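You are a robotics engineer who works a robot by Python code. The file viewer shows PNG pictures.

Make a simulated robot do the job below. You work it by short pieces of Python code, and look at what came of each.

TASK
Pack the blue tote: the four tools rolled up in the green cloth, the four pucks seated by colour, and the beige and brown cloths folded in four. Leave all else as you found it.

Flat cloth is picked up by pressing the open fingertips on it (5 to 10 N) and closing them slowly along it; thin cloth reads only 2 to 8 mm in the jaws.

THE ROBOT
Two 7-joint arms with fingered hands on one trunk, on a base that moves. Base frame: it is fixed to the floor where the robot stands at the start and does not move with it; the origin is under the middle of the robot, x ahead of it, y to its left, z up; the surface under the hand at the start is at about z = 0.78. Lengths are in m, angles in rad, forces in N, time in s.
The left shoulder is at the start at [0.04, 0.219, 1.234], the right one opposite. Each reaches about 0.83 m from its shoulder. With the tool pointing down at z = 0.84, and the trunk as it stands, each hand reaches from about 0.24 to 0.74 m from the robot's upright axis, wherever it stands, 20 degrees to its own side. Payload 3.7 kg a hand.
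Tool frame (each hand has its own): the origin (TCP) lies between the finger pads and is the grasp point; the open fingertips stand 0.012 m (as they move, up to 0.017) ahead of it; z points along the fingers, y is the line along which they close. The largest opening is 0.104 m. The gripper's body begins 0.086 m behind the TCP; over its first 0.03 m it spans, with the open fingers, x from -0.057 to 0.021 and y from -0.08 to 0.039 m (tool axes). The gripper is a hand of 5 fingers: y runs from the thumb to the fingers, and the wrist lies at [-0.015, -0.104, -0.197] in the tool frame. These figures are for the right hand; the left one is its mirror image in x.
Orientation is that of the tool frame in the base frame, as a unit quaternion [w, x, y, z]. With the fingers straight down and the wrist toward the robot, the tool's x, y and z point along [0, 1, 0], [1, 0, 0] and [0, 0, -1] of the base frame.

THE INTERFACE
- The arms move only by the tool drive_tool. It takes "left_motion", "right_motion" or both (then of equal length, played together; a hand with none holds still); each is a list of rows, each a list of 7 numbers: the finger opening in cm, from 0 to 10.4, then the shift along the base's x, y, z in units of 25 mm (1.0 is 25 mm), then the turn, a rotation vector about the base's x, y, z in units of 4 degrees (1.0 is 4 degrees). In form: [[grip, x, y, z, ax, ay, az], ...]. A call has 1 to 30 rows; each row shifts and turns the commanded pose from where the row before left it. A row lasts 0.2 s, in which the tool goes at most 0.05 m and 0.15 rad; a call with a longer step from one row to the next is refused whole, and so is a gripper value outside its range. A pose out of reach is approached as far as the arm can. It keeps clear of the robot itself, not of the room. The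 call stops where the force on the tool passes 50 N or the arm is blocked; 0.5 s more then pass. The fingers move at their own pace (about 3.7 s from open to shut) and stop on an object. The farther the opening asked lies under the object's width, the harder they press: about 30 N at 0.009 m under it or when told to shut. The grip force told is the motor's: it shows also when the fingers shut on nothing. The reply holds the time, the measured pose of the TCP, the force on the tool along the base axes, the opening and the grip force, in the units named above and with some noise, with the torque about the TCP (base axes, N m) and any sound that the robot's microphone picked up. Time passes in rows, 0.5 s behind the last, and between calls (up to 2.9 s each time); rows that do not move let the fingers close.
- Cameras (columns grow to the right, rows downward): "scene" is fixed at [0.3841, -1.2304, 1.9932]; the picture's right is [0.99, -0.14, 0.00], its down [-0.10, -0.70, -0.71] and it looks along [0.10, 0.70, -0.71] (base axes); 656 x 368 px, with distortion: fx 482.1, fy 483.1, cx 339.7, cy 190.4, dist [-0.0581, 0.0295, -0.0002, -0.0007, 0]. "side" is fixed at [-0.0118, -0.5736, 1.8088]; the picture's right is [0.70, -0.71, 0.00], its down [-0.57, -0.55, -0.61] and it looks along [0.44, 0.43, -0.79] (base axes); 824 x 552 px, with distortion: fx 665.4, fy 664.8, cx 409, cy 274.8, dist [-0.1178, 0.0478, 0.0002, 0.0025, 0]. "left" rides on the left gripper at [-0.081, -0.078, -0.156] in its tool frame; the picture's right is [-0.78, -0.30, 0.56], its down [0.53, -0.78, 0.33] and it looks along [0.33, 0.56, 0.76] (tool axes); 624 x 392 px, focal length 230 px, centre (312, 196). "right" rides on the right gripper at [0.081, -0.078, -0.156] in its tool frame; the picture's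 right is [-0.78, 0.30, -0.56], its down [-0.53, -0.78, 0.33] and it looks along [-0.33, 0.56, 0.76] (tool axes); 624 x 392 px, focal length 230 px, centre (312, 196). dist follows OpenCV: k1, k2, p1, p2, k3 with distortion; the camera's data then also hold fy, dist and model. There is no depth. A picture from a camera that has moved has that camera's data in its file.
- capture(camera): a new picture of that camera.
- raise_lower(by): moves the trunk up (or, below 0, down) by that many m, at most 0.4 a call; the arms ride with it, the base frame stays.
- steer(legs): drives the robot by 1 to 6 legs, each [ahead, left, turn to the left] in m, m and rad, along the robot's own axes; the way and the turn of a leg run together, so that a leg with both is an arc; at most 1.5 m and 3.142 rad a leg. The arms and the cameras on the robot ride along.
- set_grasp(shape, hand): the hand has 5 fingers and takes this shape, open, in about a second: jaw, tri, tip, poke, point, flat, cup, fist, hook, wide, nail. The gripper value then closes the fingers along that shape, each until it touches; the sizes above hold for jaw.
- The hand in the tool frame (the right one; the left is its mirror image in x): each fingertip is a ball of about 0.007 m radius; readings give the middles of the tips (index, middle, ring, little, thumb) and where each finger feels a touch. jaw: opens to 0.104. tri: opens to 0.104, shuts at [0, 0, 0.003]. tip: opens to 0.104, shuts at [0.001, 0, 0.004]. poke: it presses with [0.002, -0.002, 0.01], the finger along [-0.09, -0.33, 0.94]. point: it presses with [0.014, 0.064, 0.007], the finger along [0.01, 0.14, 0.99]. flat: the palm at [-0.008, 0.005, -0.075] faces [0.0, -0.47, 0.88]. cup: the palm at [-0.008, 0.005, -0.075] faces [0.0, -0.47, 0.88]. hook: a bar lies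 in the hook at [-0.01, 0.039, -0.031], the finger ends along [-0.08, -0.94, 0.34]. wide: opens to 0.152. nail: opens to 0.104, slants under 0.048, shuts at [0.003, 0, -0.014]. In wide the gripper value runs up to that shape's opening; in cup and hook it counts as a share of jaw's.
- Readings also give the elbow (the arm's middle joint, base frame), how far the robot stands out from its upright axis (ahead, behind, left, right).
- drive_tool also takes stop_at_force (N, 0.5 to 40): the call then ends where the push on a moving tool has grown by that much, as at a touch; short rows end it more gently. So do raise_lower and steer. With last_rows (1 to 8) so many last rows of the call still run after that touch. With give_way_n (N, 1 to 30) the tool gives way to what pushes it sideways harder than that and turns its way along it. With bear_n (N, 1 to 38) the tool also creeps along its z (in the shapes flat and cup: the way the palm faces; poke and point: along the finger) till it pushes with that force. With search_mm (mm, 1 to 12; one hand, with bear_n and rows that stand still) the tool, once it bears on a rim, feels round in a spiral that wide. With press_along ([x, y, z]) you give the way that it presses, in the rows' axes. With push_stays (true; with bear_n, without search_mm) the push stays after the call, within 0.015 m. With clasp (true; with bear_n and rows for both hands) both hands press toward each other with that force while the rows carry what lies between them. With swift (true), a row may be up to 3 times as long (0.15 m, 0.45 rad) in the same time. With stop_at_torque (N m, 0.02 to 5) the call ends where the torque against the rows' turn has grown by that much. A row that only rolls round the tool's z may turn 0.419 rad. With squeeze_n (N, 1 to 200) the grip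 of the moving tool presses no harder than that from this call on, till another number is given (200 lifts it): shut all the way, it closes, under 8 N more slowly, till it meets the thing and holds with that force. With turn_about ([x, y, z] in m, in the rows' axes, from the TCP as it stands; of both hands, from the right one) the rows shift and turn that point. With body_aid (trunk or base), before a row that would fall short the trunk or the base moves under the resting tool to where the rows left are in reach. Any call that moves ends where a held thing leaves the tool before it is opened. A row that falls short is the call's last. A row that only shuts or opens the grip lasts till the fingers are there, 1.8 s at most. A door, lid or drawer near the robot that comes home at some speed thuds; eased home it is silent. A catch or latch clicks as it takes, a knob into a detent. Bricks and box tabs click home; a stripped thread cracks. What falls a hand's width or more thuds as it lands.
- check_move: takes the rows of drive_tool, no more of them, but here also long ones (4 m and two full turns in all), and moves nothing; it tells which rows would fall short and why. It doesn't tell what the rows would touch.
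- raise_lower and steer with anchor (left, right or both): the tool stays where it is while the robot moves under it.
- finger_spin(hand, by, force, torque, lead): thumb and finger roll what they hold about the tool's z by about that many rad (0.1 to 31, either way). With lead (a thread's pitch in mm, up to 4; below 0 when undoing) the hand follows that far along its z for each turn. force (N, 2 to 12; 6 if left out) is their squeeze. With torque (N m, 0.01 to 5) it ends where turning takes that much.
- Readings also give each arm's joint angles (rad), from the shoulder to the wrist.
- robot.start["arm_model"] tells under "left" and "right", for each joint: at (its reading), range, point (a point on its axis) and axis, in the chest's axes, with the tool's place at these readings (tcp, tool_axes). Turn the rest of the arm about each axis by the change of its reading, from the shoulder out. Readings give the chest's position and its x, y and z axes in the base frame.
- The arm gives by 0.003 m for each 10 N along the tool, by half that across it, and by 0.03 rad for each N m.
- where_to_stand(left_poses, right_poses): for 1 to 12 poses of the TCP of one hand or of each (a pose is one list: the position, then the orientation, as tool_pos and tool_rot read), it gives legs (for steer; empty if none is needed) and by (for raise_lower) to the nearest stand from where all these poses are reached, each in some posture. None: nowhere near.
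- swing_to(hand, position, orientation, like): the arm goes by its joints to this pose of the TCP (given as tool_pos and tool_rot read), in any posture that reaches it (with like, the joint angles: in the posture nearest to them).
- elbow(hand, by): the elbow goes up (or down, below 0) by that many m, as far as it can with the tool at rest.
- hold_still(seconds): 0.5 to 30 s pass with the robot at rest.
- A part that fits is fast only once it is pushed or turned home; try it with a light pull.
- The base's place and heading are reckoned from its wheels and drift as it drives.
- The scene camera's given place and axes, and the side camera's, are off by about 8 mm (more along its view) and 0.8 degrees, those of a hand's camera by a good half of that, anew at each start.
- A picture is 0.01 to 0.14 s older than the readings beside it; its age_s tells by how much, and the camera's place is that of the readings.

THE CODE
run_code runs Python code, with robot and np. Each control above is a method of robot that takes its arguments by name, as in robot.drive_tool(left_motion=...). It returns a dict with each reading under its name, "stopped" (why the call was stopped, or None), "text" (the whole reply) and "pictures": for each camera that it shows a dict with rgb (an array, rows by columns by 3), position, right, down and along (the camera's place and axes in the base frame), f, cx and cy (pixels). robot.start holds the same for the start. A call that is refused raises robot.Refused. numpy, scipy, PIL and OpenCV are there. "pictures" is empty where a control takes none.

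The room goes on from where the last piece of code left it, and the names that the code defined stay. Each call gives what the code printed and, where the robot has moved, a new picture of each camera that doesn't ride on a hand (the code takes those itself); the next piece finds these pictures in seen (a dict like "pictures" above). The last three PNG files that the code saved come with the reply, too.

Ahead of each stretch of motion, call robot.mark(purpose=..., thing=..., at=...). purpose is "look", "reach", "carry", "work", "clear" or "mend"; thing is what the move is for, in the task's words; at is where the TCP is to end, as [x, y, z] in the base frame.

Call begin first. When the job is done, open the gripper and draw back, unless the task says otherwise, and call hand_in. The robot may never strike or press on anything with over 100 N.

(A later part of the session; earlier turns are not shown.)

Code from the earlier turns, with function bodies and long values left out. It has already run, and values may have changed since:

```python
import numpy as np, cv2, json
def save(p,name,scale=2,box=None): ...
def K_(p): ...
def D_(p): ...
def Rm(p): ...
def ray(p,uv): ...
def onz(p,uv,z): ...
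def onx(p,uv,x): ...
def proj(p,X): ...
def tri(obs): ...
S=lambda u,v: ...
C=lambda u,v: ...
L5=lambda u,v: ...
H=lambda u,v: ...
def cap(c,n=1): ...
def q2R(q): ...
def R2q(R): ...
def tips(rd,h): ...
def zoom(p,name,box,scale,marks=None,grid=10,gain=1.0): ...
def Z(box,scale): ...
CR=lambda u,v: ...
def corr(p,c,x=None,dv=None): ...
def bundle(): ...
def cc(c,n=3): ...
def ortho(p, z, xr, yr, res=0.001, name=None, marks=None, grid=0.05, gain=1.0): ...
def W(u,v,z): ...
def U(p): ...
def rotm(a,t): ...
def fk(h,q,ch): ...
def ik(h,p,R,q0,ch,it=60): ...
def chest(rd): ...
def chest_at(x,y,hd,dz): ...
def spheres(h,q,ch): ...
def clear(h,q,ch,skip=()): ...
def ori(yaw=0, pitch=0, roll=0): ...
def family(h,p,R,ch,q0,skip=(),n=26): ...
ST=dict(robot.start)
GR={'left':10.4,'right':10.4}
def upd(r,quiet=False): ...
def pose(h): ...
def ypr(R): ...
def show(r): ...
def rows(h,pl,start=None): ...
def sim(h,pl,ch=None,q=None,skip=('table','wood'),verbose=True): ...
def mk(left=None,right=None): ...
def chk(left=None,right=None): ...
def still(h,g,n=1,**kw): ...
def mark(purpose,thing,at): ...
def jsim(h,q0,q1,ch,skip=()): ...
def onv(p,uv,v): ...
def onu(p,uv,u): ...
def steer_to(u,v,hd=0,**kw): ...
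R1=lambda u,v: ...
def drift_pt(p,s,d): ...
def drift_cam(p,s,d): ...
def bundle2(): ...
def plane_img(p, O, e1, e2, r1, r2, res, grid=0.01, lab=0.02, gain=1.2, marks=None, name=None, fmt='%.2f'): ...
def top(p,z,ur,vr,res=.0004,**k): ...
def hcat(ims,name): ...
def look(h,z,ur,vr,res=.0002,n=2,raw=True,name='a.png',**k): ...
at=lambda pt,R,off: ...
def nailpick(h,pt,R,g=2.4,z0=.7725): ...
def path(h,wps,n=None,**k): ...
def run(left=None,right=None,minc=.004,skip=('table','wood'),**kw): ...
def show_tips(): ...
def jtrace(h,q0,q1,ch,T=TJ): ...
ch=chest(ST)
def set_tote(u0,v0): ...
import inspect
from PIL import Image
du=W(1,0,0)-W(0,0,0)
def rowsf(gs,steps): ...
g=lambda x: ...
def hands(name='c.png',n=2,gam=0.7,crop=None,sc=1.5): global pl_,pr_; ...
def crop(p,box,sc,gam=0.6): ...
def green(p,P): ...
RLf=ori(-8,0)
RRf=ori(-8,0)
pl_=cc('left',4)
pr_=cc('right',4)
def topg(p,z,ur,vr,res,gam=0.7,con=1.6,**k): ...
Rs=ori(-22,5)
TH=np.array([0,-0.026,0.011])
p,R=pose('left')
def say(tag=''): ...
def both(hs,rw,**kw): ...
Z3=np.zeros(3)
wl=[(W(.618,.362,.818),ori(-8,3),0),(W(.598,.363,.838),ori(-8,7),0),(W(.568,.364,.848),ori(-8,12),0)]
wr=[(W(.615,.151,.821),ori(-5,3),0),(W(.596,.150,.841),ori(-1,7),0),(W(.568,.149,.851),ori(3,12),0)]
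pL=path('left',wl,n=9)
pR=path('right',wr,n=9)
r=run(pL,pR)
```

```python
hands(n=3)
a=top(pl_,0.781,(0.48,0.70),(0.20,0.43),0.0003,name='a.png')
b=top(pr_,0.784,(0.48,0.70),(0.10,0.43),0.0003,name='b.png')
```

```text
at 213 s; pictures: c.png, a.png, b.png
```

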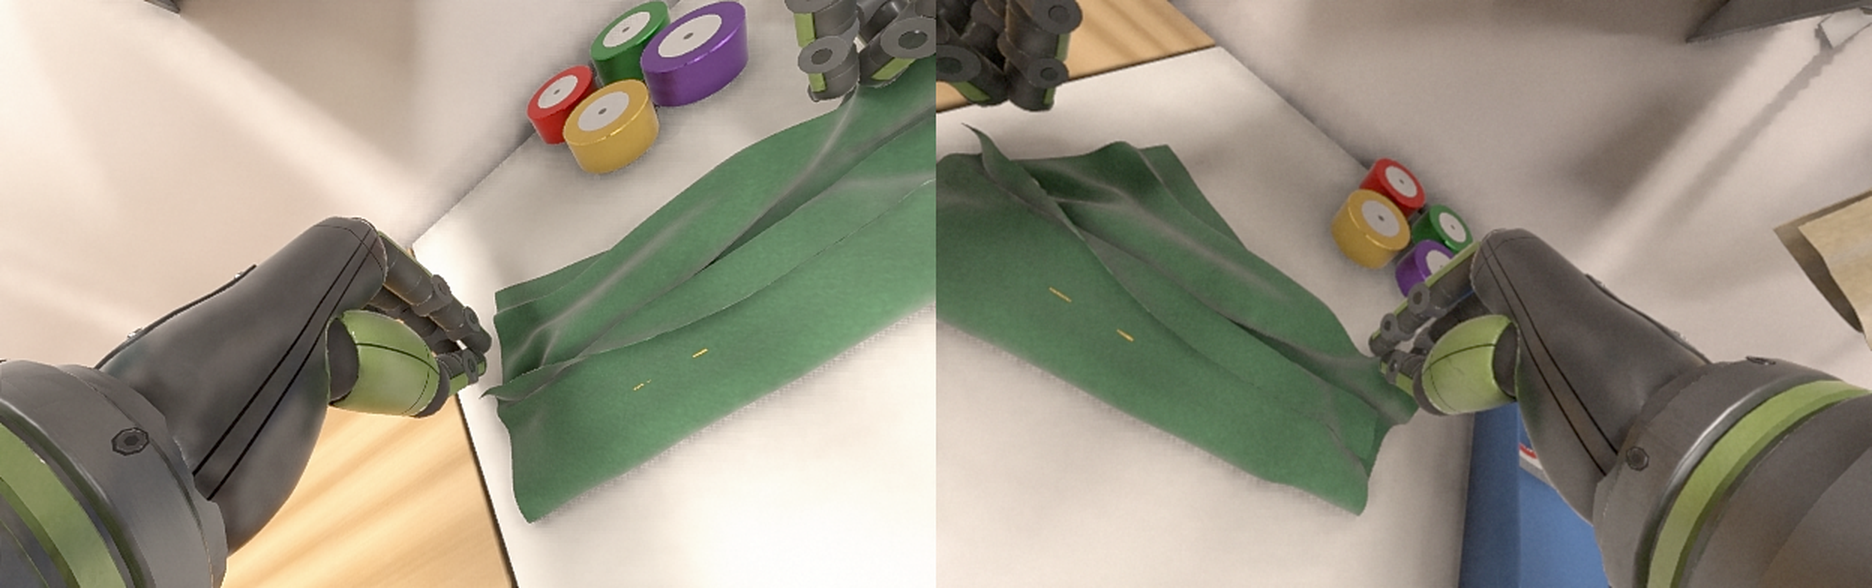

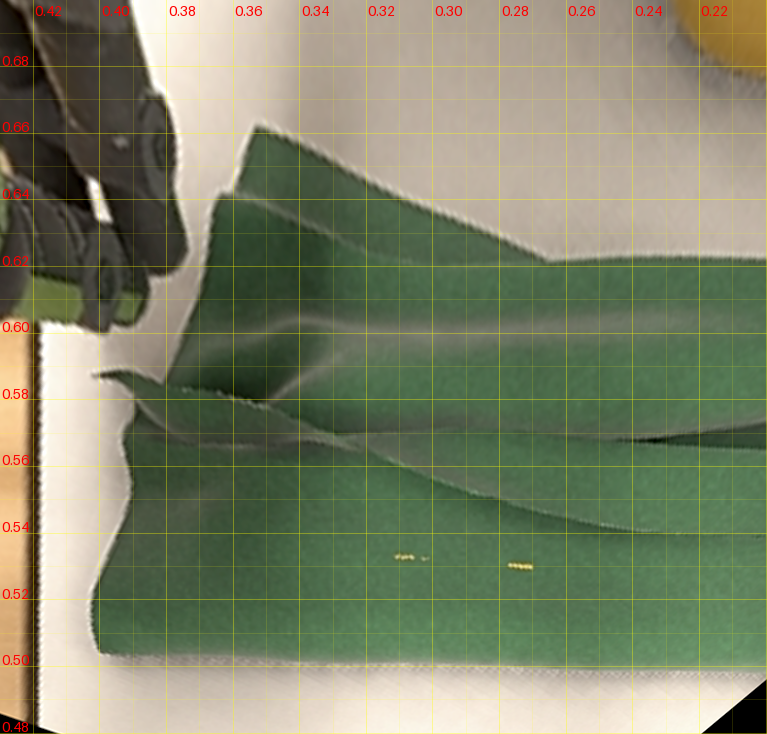

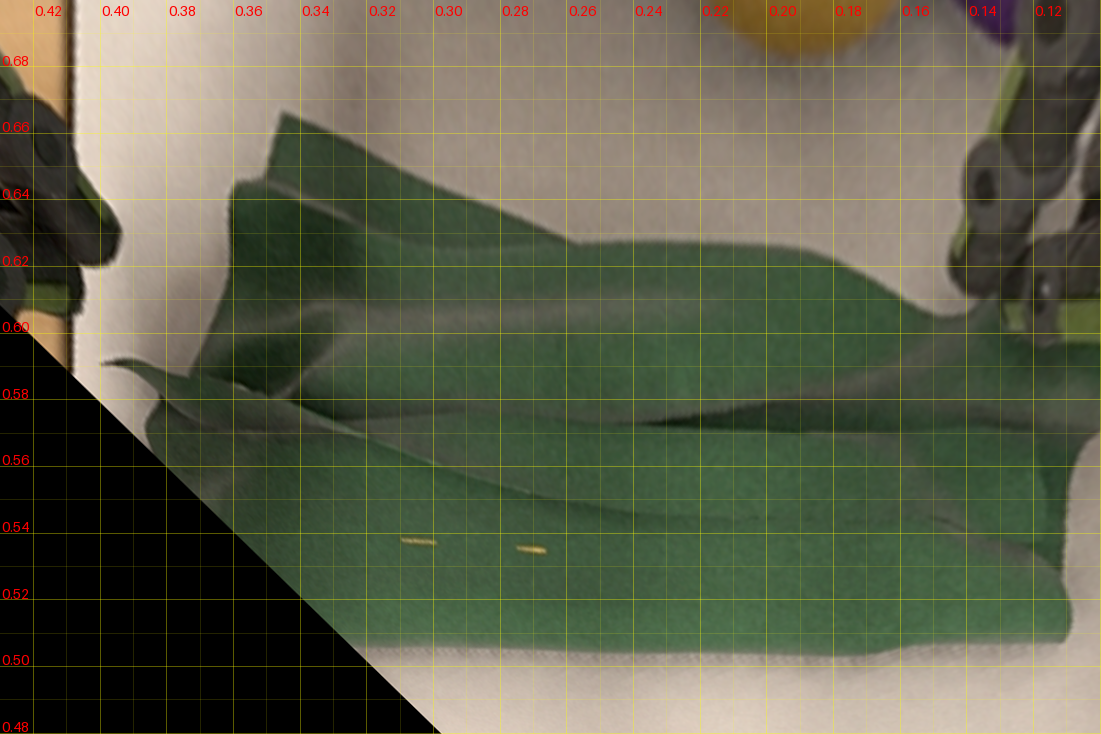

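```python
mark('mend','green cloth (pinch the far left corner again)',W(.632,.331,.79))
R5=ori(-14,0)
pL=path('left',[(W(.612,.343,.828),ori(-12,5),4.2),(W(.632,.332,.806),R5,4.2),(W(.632,.332,.7905),R5,4.2)],n=10)
pL=[(p,R,4.2) for p,R,g in pL]
r=run(pL,squeeze_n=7)
robot.capture(camera='left'); ims=[crop(cc('left',1),(240,130,440,330),3)]
r=both(['left'],rowsf([4.2]*3+[0]*12,[Z3]*3+[-du*0.0012]*8+[Z3]*4),bear_n=8,squeeze_n=7); say('gather')
robot.capture(camera='left'); ims.append(crop(cc('left',1),(240,130,440,330),3))
r=both(['left'],rowsf([0]*3,[Z3]*3),bear_n=5,squeeze_n=18); say('firm')
r=both(['left'],rowsf([0]*5,[np.array([-0.001,0,0.004])]*5)); say('lift')
robot.capture(camera='left'); ims.append(crop(cc('left',1),(240,130,440,330),3))
hcat(ims,'a.png')
hands(n=2)
```

```text
t 215.0 stopped: None | base [0.1195, 0.1143, 0.008] chest z 1.2038
  left uvz [0.6316 0.331  0.7902] ypr [-14.1   0.2  -0.5] F [0.1, -0.2, -0.4] w 0.0418 gf 0.0 elb [0.32 0.56 1.06] q [ 0.94  0.75 -1.36  1.6   0.68 -0.81  0.74] (0.085, 'brk2', 'wrist')
  right uvz [0.5683 0.1498 0.8509] ypr [ 2.9 11.9  0.2] F [-0.4, 0.4, -0.3] w 0.0 gf 18.5 elb [ 0.35 -0.15  0.95] q [ 0.57  0.26 -1.12  1.91 -0.15 -1.57  1.15] (0.06, 'toteN', 'upper')
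   {"left joints allow a turn about the tool's z of": [1.92, -2.618], 'stops so far': '1, the hardest at 52 N'}
t 218.2 stopped: None | base [0.1194, 0.1144, 0.008] chest z 1.204
  left uvz [0.6228 0.3308 0.7877] ypr [-14.1   0.1  -0.4] F [-1.2, 0.2, 8.4] w 0.0018 gf 6.7 elb [0.31 0.56 1.06] q [ 0.92  0.76 -1.36  1.62  0.65 -0.82  0.76] (0.092, 'brk2', 'wrist')
  right uvz [0.5681 0.1495 0.8509] ypr [ 2.9 11.9  0.2] F [-0.2, 0.3, 0.0] w 0.0 gf 18.1 elb [ 0.35 -0.15  0.95] q [ 0.58  0.26 -1.12  1.91 -0.15 -1.57  1.15] (0.061, 'toteN', 'upper')
   {'left_mean force': [-0.64, 0.45, 8.3], 'left_touch': [None, [0.007, -0.0046, 0.0104], None, None, [-0.004, -0.0184, 0.0108]], 'right_mean force': [-0.28, 0.32, 0.01], "left joints allow a turn about the tool's z of": [1.92, -2.618], 'stops so far': '1, the hardest at 52 N'}
gather left w 0.0018 gf 6.7 [[-0.0051, -0.0014, 0.0031], [0.0119, -0.0025, 0.0024], [0.0002, -0.0163, 0.0018]]
gather right w 0.0 gf 18.1 [[0.012, 0.0013, 0.0041], [-0.0121, -0.0015, 0.0047], [0.0012, -0.0052, 0.0014]]
t 219.1 stopped: None | base [0.1195, 0.1143, 0.008] chest z 1.204
  left uvz [0.6228 0.3311 0.7878] ypr [-13.9   0.1  -0.3] F [-1.6, 0.6, 5.7] w 0.0 gf 17.7 elb [0.31 0.56 1.06] q [ 0.92  0.76 -1.36  1.63  0.65 -0.82  0.76] (0.092, 'brk2', 'wrist')
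  right uvz [0.5681 0.1497 0.8511] ypr [ 2.9 11.9  0.2] F [-0.2, 0.4, -0.3] w 0.0 gf 18.0 elb [ 0.35 -0.15  0.95] q [ 0.57  0.26 -1.12  1.91 -0.15 -1.57  1.15] (0.06, 'toteN', 'upper')
   {'left_mean force': [-0.65, 0.17, 6.0], 'left_touch': [None, [0.0141, -0.0038, 0.0113], None, None, None], 'right_mean force': [-0.25, 0.22, -0.13], "left joints allow a turn about the tool's z of": [1.92, -2.793], 'stops so far': '1, the hardest at 52 N'}
firm left w 0.0 gf 17.7 [[-0.0052, -0.0007, 0.0028], [0.01, -0.002, 0.003], [-0.0001, -0.0136, 0.0019]]
firm right w 0.0 gf 18.0 [[0.012, 0.0013, 0.0041], [-0.0121, -0.0015, 0.0047], [0.0012, -0.0052, 0.0014]]
t 220.5 stopped: None | base [0.1195, 0.1143, 0.008] chest z 1.2039
  left uvz [0.617  0.3309 0.8055] ypr [-14.    0.1  -0.4] F [-0.1, 0.1, -0.1] w 0.0 gf 18.0 elb [0.31 0.57 1.07] q [ 0.93  0.79 -1.35  1.7   0.66 -0.87  0.77] (0.082, 'shelf', 'fore')
  right uvz [0.5683 0.1497 0.8509] ypr [ 2.9 11.9  0.2] F [-0.2, 0.7, -0.2] w 0.0 gf 17.7 elb [ 0.35 -0.15  0.95] q [ 0.57  0.26 -1.12  1.91 -0.15 -1.57  1.15] (0.06, 'toteN', 'upper')
   {"left joints allow a turn about the tool's z of": [2.269, -2.967], 'stops so far': '1, the hardest at 52 N'}
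lift left w 0.0 gf 18.0 [[-0.0063, 0.001, 0.0023], [0.0099, -0.0007, 0.0036], [-0.0001, -0.0136, 0.0019]]
lift right w 0.0 gf 17.7 [[0.012, 0.0013, 0.0041], [-0.0121, -0.0015, 0.0047], [0.0012, -0.0052, 0.0014]]
at 221 s; pictures: scene, side, a.png, c.png
```

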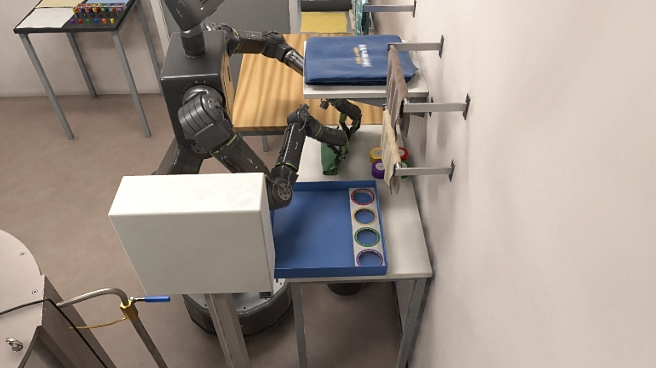

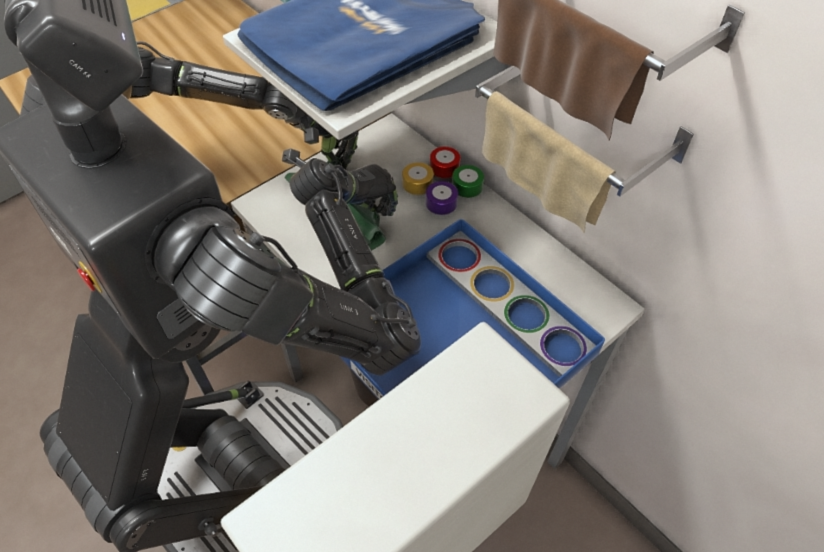

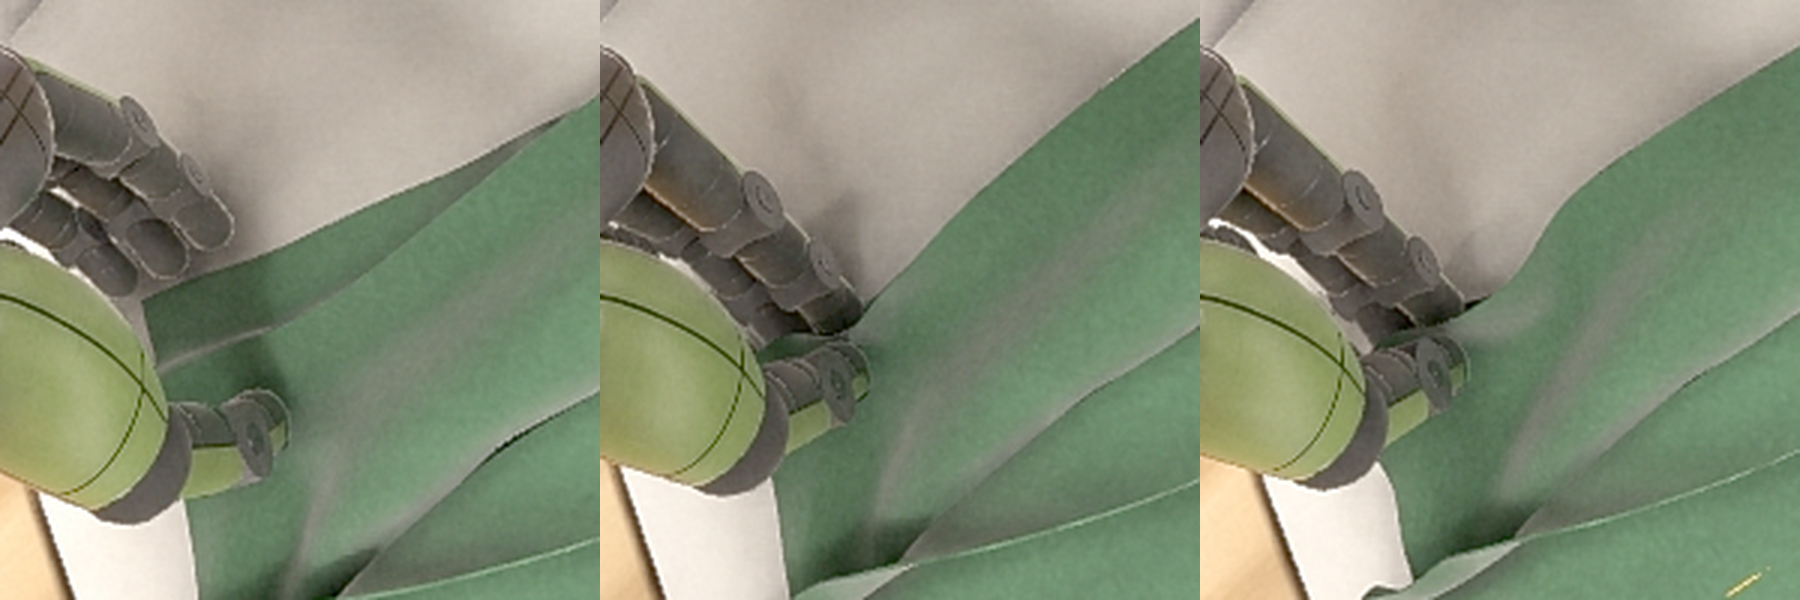

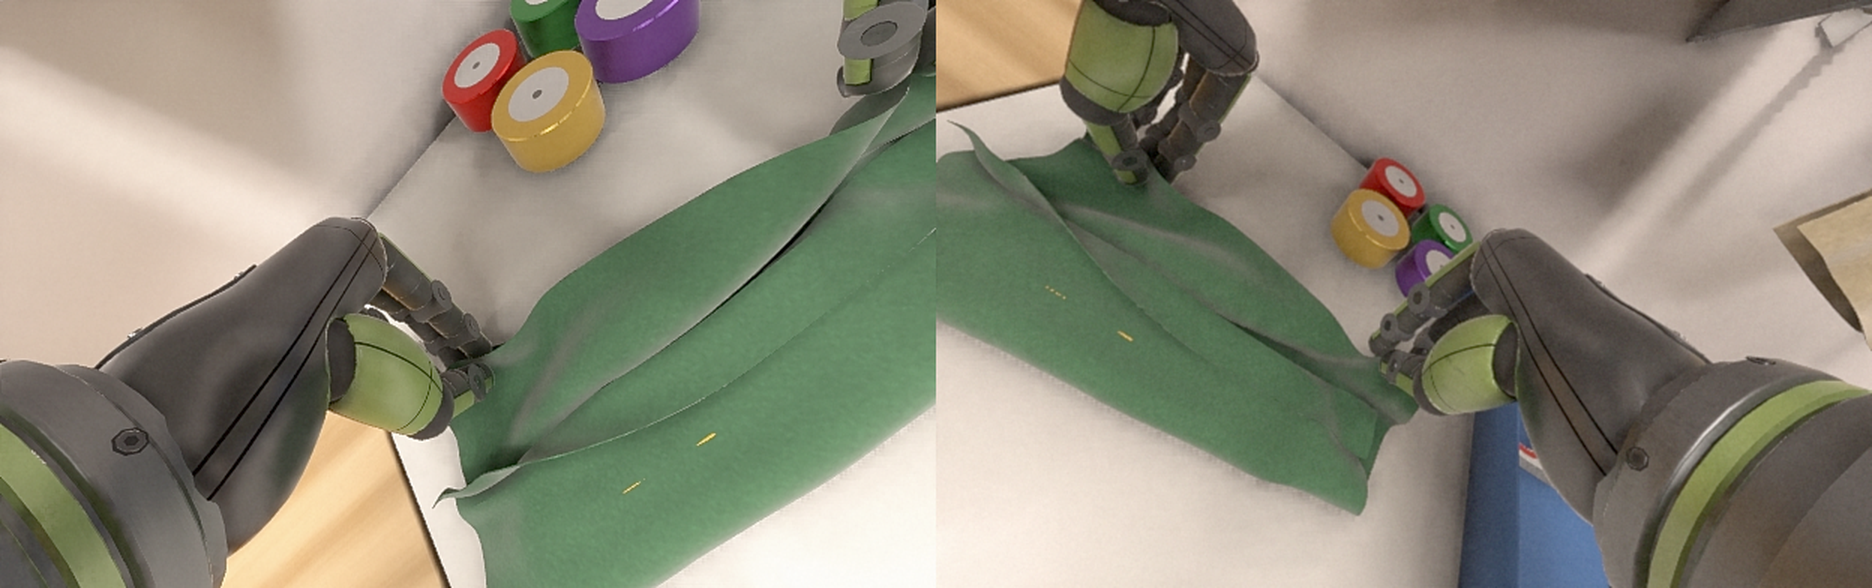

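```python
mark('work','green cloth (roll the far edge over the bundle)',W(.507,.152,.816))
wl=[(W(.602,.342,.830),ori(-12,5),0),(W(.570,.352,.846),ori(-10,11),0)]
r=run(path('left',wl,n=6)); say()
wl=[(W(.54,.353,.841),ori(-9,14),0),(W(.518,.353,.826),ori(-8,16),0)]
wr=[(W(.54,.149,.844),ori(5,14),0),(W(.518,.149,.829),ori(7,16),0)]
pL=path('left',wl,n=7); pR=path('right',wr,n=7)
chk(pL,pR)
if ST['left_finger_force']>10:
    r=run(pL,pR); say()
robot.capture(camera='left')
hands(n=2)
a=top(pl_,0.797,(0.44,0.62),(0.10,0.42),0.0003,name='a.png')
```

```text
t 222.3 stopped: None | base [0.1195, 0.1143, 0.008] chest z 1.2039
  left uvz [0.5694 0.3522 0.8461] ypr [-10.2  11.1   0.1] F [0.0, -0.6, -0.5] w 0.0 gf 17.8 elb [0.25 0.61 1.08] q [ 0.76  1.01 -1.24  2.04  0.31 -0.88  1.06] (0.066, 'shelf', 'wrist')
  right uvz [0.5682 0.1499 0.8509] ypr [ 2.9 11.9  0.2] F [0.0, 0.4, 0.0] w 0.0 gf 18.1 elb [ 0.35 -0.15  0.95] q [ 0.57  0.26 -1.12  1.91 -0.15 -1.57  1.15] (0.061, 'toteN', 'upper')
   {"left joints allow a turn about the tool's z of": [0.524, -1.396], 'stops so far': '1, the hardest at 52 N'}
 left w 0.0 gf 17.8 [[-0.0063, 0.001, 0.0023], [0.0099, -0.0007, 0.0036], [-0.0001, -0.0136, 0.0019]]
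 right w 0.0 gf 18.1 [[0.012, 0.0013, 0.0041], [-0.0121, -0.0015, 0.0047], [0.0012, -0.0052, 0.0014]]
 sim left 7 rows worst (0.068, 'shelf', 'wrist', 0) ikerr 0.0000 elbow [0.2  0.62 1.06] q [ 0.54  1.08 -1.22  2.16 -0.05 -0.88  1.3 ]
 sim right 7 rows worst (0.047, 'toteN', 'upper', 6) ikerr 0.0002 elbow [ 0.32 -0.17  0.94] q [ 0.47  0.33 -1.24  2.01 -0.31 -1.52  1.22]
 check: ['every row is in reach']
t 224.2 stopped: None | base [0.1195, 0.1143, 0.008] chest z 1.2044
  left uvz [0.518  0.3534 0.825 ] ypr [-8.2 15.9  0.2] F [0.1, -1.0, -0.2] w 0.0 gf 17.8 elb [0.2  0.62 1.07] q [ 0.54  1.09 -1.24  2.17 -0.06 -0.88  1.31] (0.115, 'shelf', 'wrist')
  right uvz [0.5176 0.1489 0.8292] ypr [ 7.1 15.8 -0.2] F [-0.2, 0.2, 0.0] w 0.0 gf 18.5 elb [ 0.31 -0.17  0.93] q [ 0.46  0.32 -1.23  2.02 -0.32 -1.52  1.2 ] (0.046, 'toteN', 'upper')
   {"left joints allow a turn about the tool's z of": [0.873, -1.92], "right joints allow a turn about the tool's z of": [1.047, -5.061], 'stops so far': '1, the hardest at 52 N'}
 left w 0.0 gf 17.8 [[-0.0063, 0.001, 0.0023], [0.0099, -0.0007, 0.0036], [-0.0001, -0.0136, 0.0019]]
 right w 0.0 gf 18.5 [[0.012, 0.0013, 0.0041], [-0.0117, -0.0005, 0.0044], [0.0012, -0.0052, 0.0014]]
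at 224 s; pictures: scene, side, c.png, a.png
```

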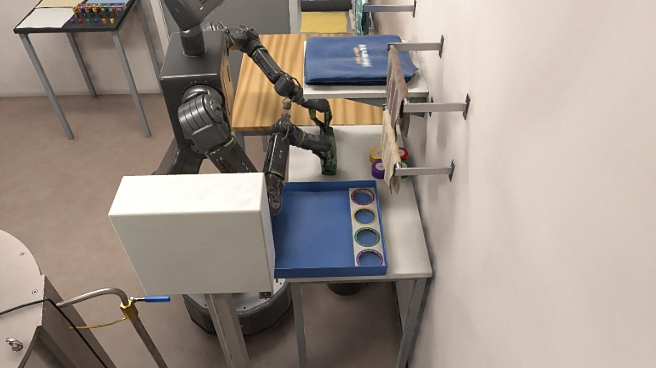

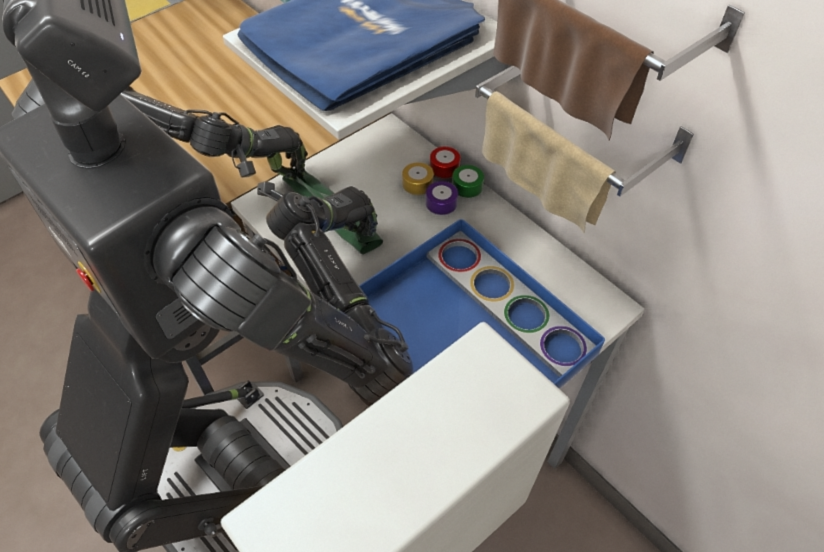

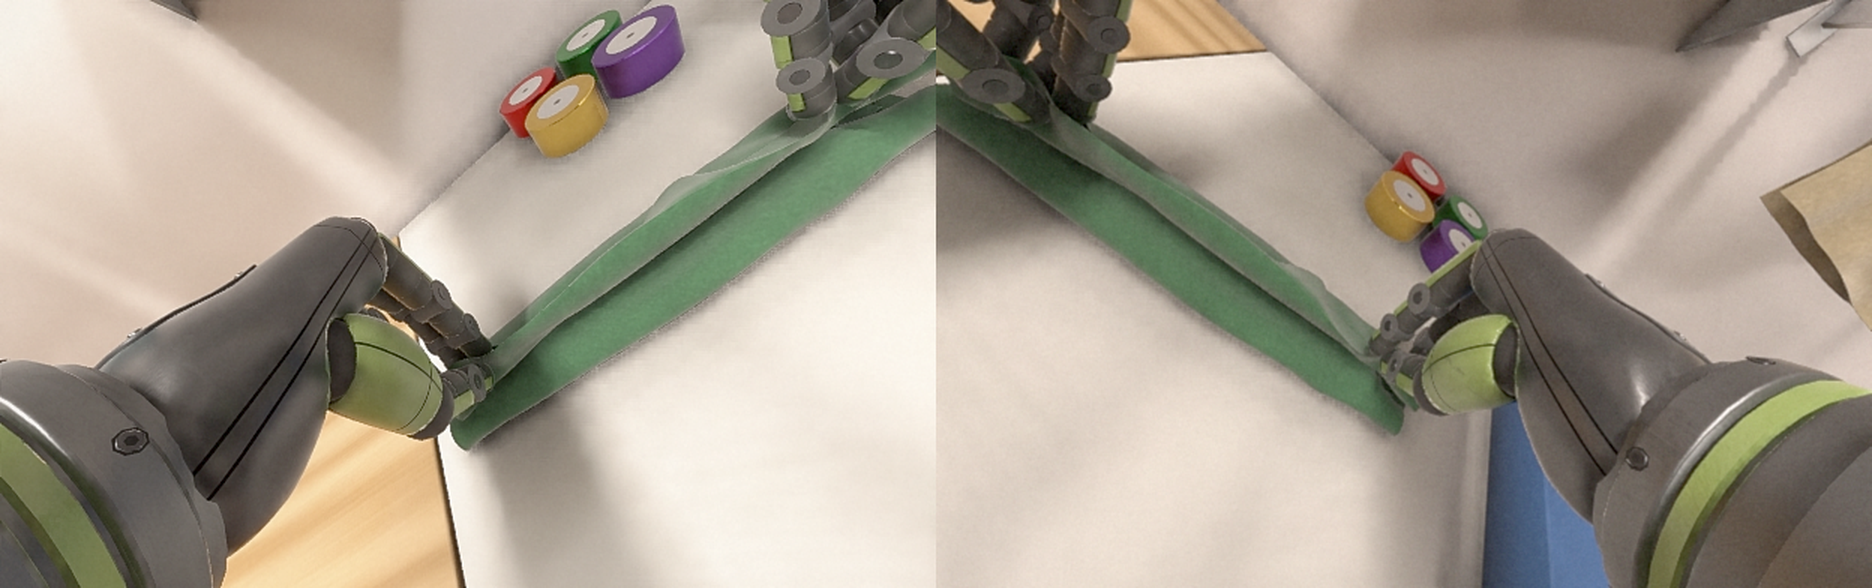

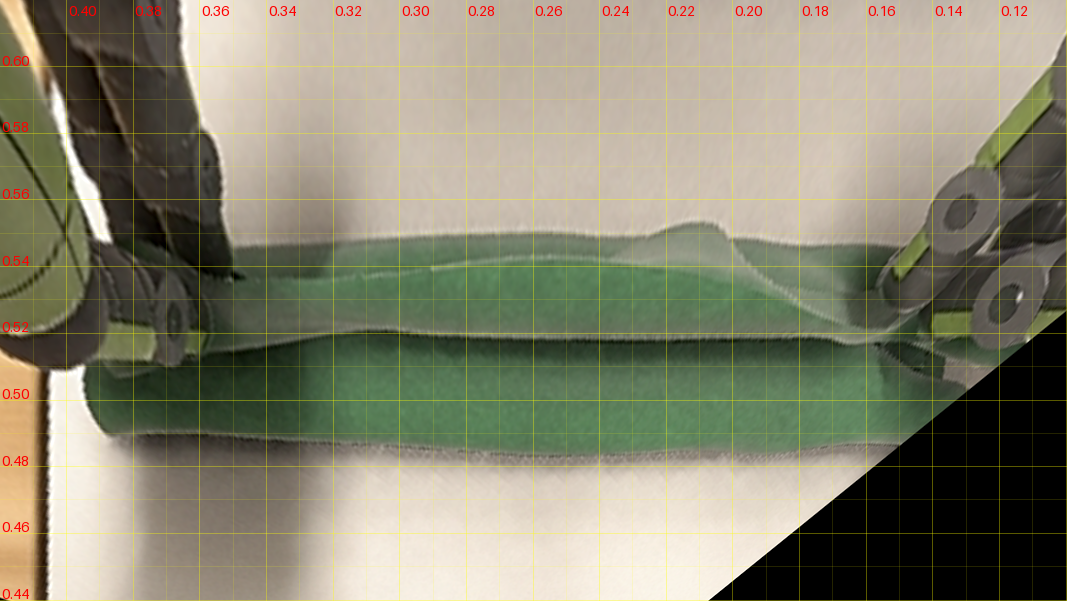

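```python
pL=path('left',[(W(.507,.353,.816),ori(-8,14),0),(W(.500,.353,.810),ori(-8,12),0)],n=4)
pR=path('right',[(W(.505,.149,.818),ori(7,14),0),(W(.497,.149,.810),ori(7,12),0)],n=4)
r=run(pL,pR); say()
robot.capture(camera='left'); pl_=cc('left',2); a=top(pl_,0.795,(0.43,0.58),(0.10,0.42),0.0003)
wl=[(W(.487,.353,.808),ori(-8,8),2.6),(W(.470,.353,.803),ori(-8,5),2.6),(W(.448,.353,.795),ori(-8,3),2.6)]
wr=[(W(.485,.149,.806),ori(7,8),2.6),(W(.468,.149,.800),ori(7,5),2.6),(W(.446,.149,.797),ori(7,3),2.6)]
pL=[(p,R,2.6) for p,R,g in path('left',wl,n=10)]; pR=[(p,R,2.6) for p,R,g in path('right',wr,n=10)]
pL=[(pose('left')[0],pose('left')[1],2.6)]*2+pL; pR=[(pose('right')[0],pose('right')[1],2.6)]*2+pR
chk(pL,pR)
r=run(pL,pR); say()
robot.capture(camera='left')
hands(n=2)
b=top(pl_,0.79,(0.43,0.58),(0.10,0.42),0.0003)
im=Image.new('RGB',(a.width,a.height*2)); im.paste(a,(0,0)); im.paste(b,(0,a.height)); im.save('a.png')
```

```text
t 226.1 stopped: None | base [0.1195, 0.1143, 0.008] chest z 1.204
  left uvz [0.4998 0.352  0.8104] ypr [-7.5 12.1  0.1] F [0.1, -0.6, -0.3] w 0.0 gf 17.7 elb [0.2  0.62 1.06] q [ 0.53  1.08 -1.26  2.18 -0.01 -0.92  1.29] (0.123, 'shelf', 'wrist')
  right uvz [0.4975 0.1488 0.8102] ypr [ 6.9 12.1  0.3] F [0.1, 0.2, -0.1] w 0.0 gf 18.2 elb [ 0.31 -0.17  0.93] q [ 0.43  0.33 -1.25  2.01 -0.29 -1.53  1.23] (0.044, 'toteN', 'upper')
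   {"left joints allow a turn about the tool's z of": [0.873, -1.396], "right joints allow a turn about the tool's z of": [1.047, -4.887], 'stops so far': '1, the hardest at 52 N'}
 left w 0.0 gf 17.7 [[-0.0063, 0.001, 0.0023], [0.0099, -0.0007, 0.0036], [-0.0001, -0.0136, 0.0019]]
 right w 0.0 gf 18.2 [[0.012, 0.0013, 0.0041], [-0.0117, -0.0005, 0.0044], [0.0012, -0.0052, 0.0014]]
 sim left 12 rows worst (0.117, 'shelf', 'wrist', 4) ikerr 0.0001 elbow [0.19 0.63 1.07] q [ 0.53  1.12 -1.31  2.24  0.12 -0.99  1.23]
 sim right 12 rows worst (0.04, 'toteN', 'upper', 10) ikerr 0.0001 elbow [ 0.29 -0.16  0.92] q [ 0.38  0.31 -1.25  2.06 -0.19 -1.64  1.2 ]
 check: ['every row is in reach']
t 229.8 stopped: None | base [0.1195, 0.1143, 0.008] chest z 1.204
  left uvz [0.4479 0.3529 0.7953] ypr [-8.2  3.1 -0.4] F [-0.2, -0.2, -0.2] w 0.0256 gf 0.0 elb [0.19 0.63 1.07] q [ 0.52  1.13 -1.29  2.25  0.12 -0.97  1.23] (0.131, 'shelf', 'wrist')
  right uvz [0.4456 0.1481 0.7967] ypr [7.  3.2 0.1] F [-0.5, 0.1, -0.1] w 0.0262 gf 0.0 elb [ 0.29 -0.16  0.92] q [ 0.36  0.3  -1.24  2.07 -0.22 -1.65  1.2 ] (0.04, 'toteN', 'upper')
   {"left joints allow a turn about the tool's z of": [0.698, -1.222], "right joints allow a turn about the tool's z of": [0.873, -4.712], 'stops so far': '1, the hardest at 52 N'}
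 left w 0.0256 gf 0.0 [[-0.0064, 0.0198, 0.0038], [0.0106, 0.0204, 0.0035], [-0.0003, -0.0201, 0.0031]]
 right w 0.0262 gf 0.0 [[0.0061, 0.0203, 0.0042], [-0.0103, 0.0196, 0.0038], [0.0003, -0.0228, 0.0027]]
at 230 s; pictures: scene, side, c.png, a.png
```

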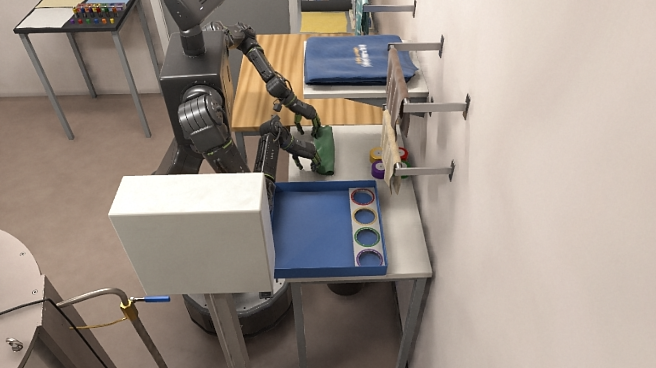

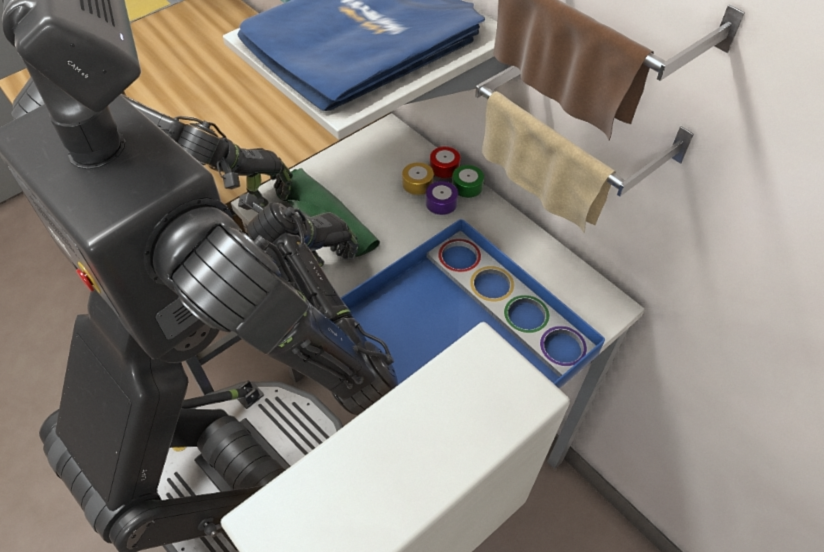

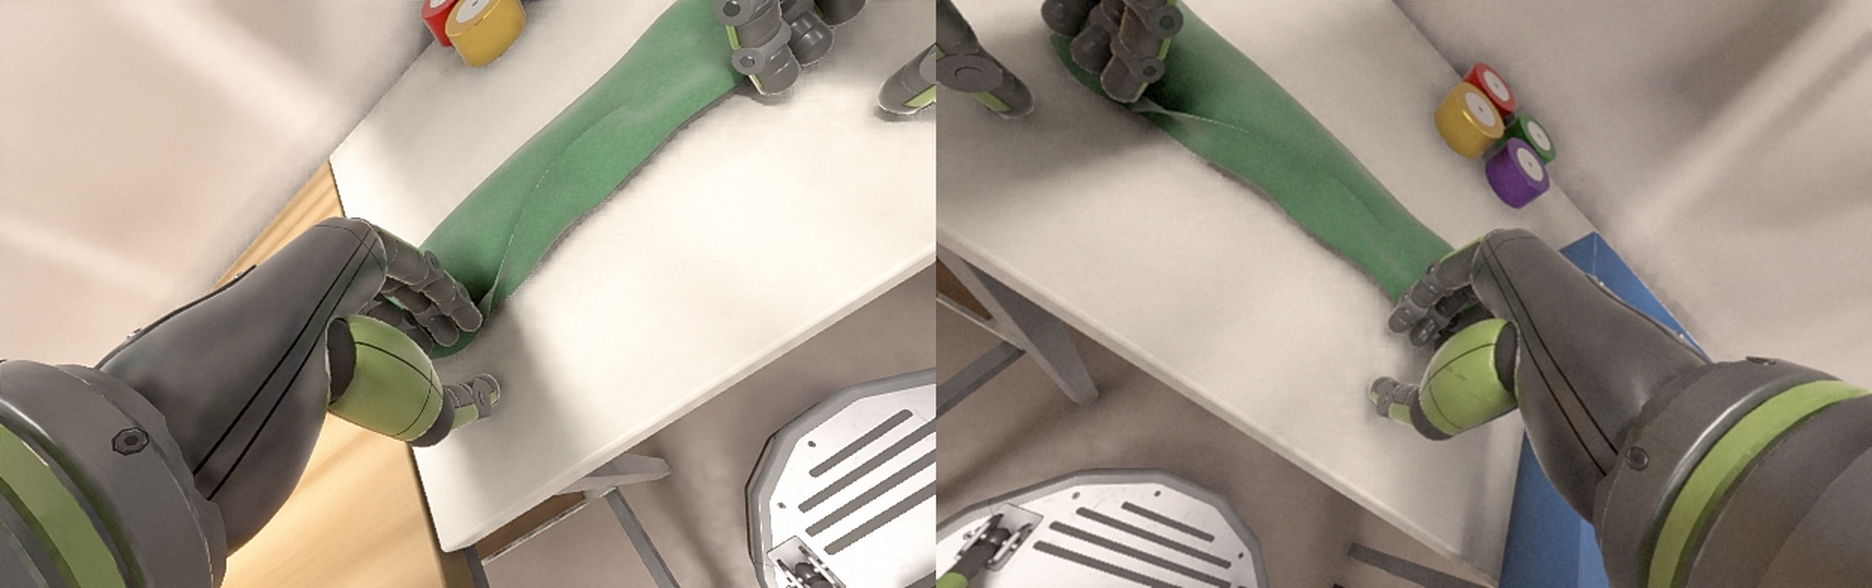

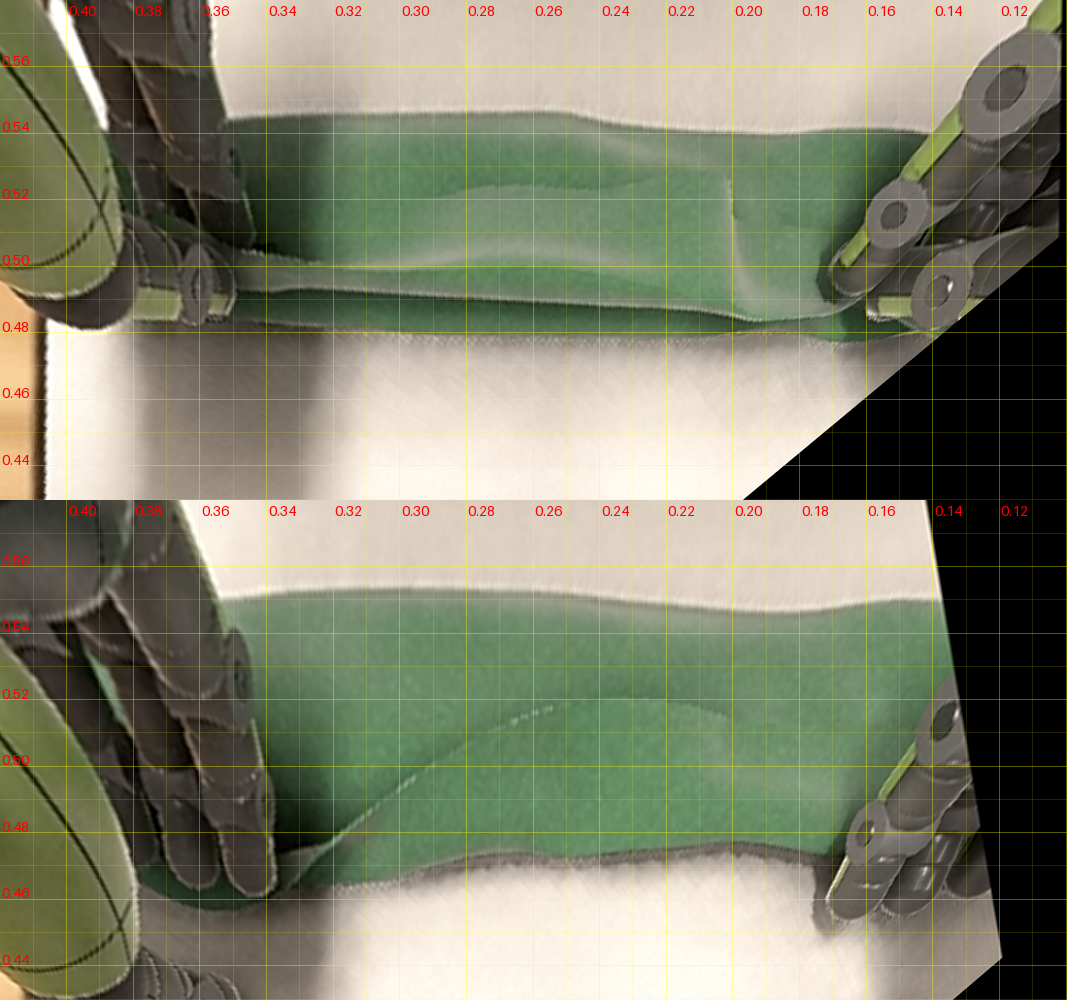

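```python
THo=np.array([0,-0.063,0.010]); R0=ori(0,0)
t0=at((.519,.245,.812),R0,THo)
pR=path('right',[(W(.452,.16,.825),ori(6,2),10.4),(W(.53,.22,.835),ori(2,0),10.4),(t0,R0,10.4)],n=14); pR=[(p,R,10.4) for p,R,g in pR]
pL=path('left',[(W(.445,.375,.825),ori(-8,2),2.6),(W(.46,.50,.87),ori(-8,0),2.6)],n=10); pL=pL+[pL[-1]]*4
st1=path('right',[(at((.517,.245,.797),R0,THo),R0,10.4),(at((.50,.245,.793),R0,THo),R0,10.4),(at((.485,.245,.791),R0,THo),R0,10.4),(at((.47,.245,.783),R0,THo),R0,10.4),(at((.447,.245,.7808),R0,THo),R0,10.4)],n=16,start=pR[-1][:2])
chk(pL,pR)
# carry, for a look at the arm only
car=path('right',[(W(.513,.278,.80),R0,4),(W(.50,.25,.875),R0,4),(W(.44,-.10,.88),R0,4),(W(.42,-.13,.85),R0,4),(W(.395,-.13,.80),R0,4)],start=st1[-1][:2])
print(len(car)); out=sim('right',pR+st1+car)
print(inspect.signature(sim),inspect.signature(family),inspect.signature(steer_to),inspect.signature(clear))
```

```text
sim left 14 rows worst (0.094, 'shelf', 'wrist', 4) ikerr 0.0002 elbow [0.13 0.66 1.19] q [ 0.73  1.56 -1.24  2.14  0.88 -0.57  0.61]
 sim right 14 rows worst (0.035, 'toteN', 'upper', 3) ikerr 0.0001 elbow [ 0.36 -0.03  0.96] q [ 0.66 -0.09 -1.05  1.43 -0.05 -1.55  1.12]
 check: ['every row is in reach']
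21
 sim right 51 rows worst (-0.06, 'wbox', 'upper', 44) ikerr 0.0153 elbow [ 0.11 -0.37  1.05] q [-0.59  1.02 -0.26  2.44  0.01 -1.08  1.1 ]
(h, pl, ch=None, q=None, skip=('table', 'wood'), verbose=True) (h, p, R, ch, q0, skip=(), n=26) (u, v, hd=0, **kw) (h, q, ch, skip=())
at 230 s; pictures: scene, side
```

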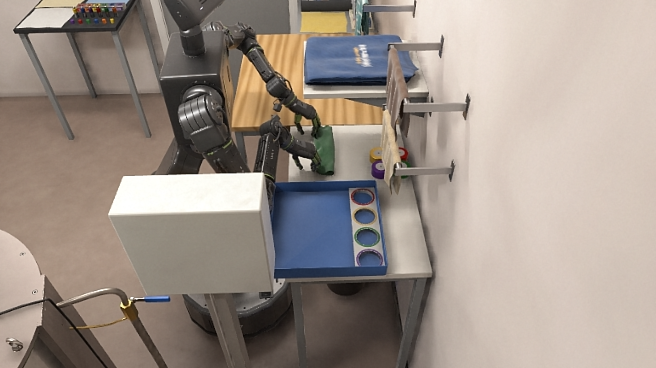

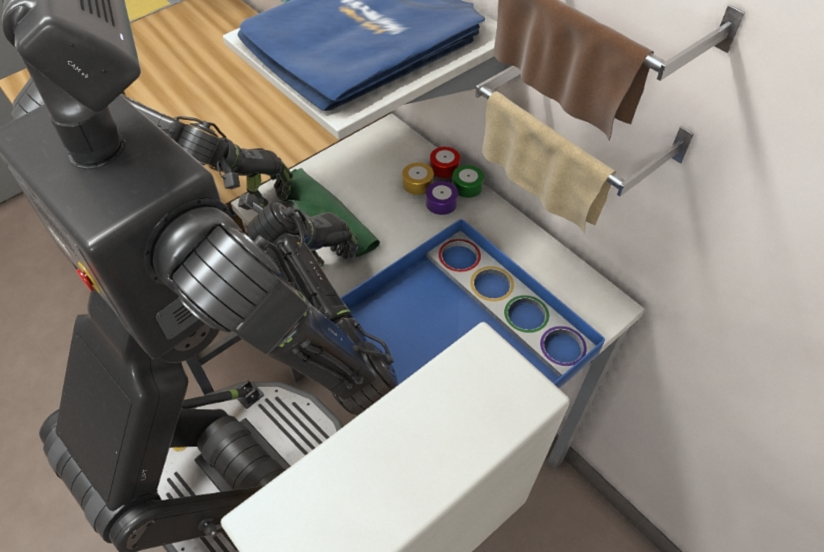

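```python
ch=chest()
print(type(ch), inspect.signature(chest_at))
for tgt in [(0.535,-0.13),(0.47,-0.13),(0.44,-0.13)]:
    car=path('right',[(W(.513,.278,.80),R0,4),(W(.51,.25,.875),R0,4),(W(tgt[0]+.03,-.10,.88),R0,4),(W(tgt[0]+.025,tgt[1],.85),R0,4),(W(tgt[0],tgt[1],.80),R0,4)],start=st1[-1][:2])
    print(tgt); out=sim('right',pR+st1+car)
for tgt in [(0.535,-0.13),(0.395,-0.13)]:
    car=path('left',[(W(.45,.35,.83),R0,4),(W(.56,.25,.83),R0,4),(W(.513,.278,.80),R0,4),(W(.51,.25,.875),R0,4),(W(tgt[0]+.03,-.10,.88),R0,4),(W(tgt[0]+.025,tgt[1],.85),R0,4),(W(tgt[0],tgt[1],.80),R0,4)])
    print(tgt); out=sim('left',car)
```

```text
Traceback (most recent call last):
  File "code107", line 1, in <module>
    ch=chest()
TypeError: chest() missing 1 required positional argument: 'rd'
at 230 s; pictures: none, as the robot has not moved
```

```python
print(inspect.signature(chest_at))
for tgt in [(0.535,-0.13),(0.47,-0.13),(0.44,-0.13)]:
    car=path('right',[(W(.513,.278,.80),R0,4),(W(.51,.25,.875),R0,4),(W(tgt[0]+.03,-.10,.88),R0,4),(W(tgt[0]+.025,tgt[1],.85),R0,4),(W(tgt[0],tgt[1],.80),R0,4)],start=st1[-1][:2])
    print(tgt); out=sim('right',pR+st1+car)
for tgt in [(0.535,-0.13),(0.395,-0.13)]:
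    car=path('left',[(W(.45,.35,.83),R0,4),(W(.56,.25,.83),R0,4),(W(.513,.278,.80),R0,4),(W(.51,.25,.875),R0,4),(W(tgt[0]+.03,-.10,.88),R0,4),(W(tgt[0]+.025,tgt[1],.85),R0,4),(W(tgt[0],tgt[1],.80),R0,4)])
    print(tgt); out=sim('left',car)
print(type(out), len(out))
for h in ('left','right'):
    print([np.round(j['range'],2).tolist() for j in robot.start['arm_model'][h]['joints']] if 'joints' in robot.start['arm_model'][h] else robot.start['arm_model'][h].keys())
```

```text
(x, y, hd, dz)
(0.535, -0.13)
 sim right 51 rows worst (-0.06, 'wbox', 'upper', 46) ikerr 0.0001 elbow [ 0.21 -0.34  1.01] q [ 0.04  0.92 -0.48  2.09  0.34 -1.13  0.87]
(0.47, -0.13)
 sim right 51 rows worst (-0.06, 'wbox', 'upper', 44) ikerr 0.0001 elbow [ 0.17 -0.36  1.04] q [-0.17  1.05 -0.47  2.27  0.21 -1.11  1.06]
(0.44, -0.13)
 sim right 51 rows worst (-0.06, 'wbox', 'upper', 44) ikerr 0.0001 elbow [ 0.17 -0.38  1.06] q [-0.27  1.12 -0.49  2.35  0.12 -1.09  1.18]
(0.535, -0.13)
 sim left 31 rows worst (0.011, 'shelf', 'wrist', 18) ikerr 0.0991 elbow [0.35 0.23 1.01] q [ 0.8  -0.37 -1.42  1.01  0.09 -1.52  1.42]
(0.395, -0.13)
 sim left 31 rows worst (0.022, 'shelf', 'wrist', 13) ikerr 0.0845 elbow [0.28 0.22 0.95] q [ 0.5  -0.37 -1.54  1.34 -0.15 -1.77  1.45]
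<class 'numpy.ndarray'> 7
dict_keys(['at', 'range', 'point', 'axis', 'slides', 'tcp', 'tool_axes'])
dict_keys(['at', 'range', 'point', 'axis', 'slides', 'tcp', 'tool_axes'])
at 230 s; pictures: none, as the robot has not moved
```

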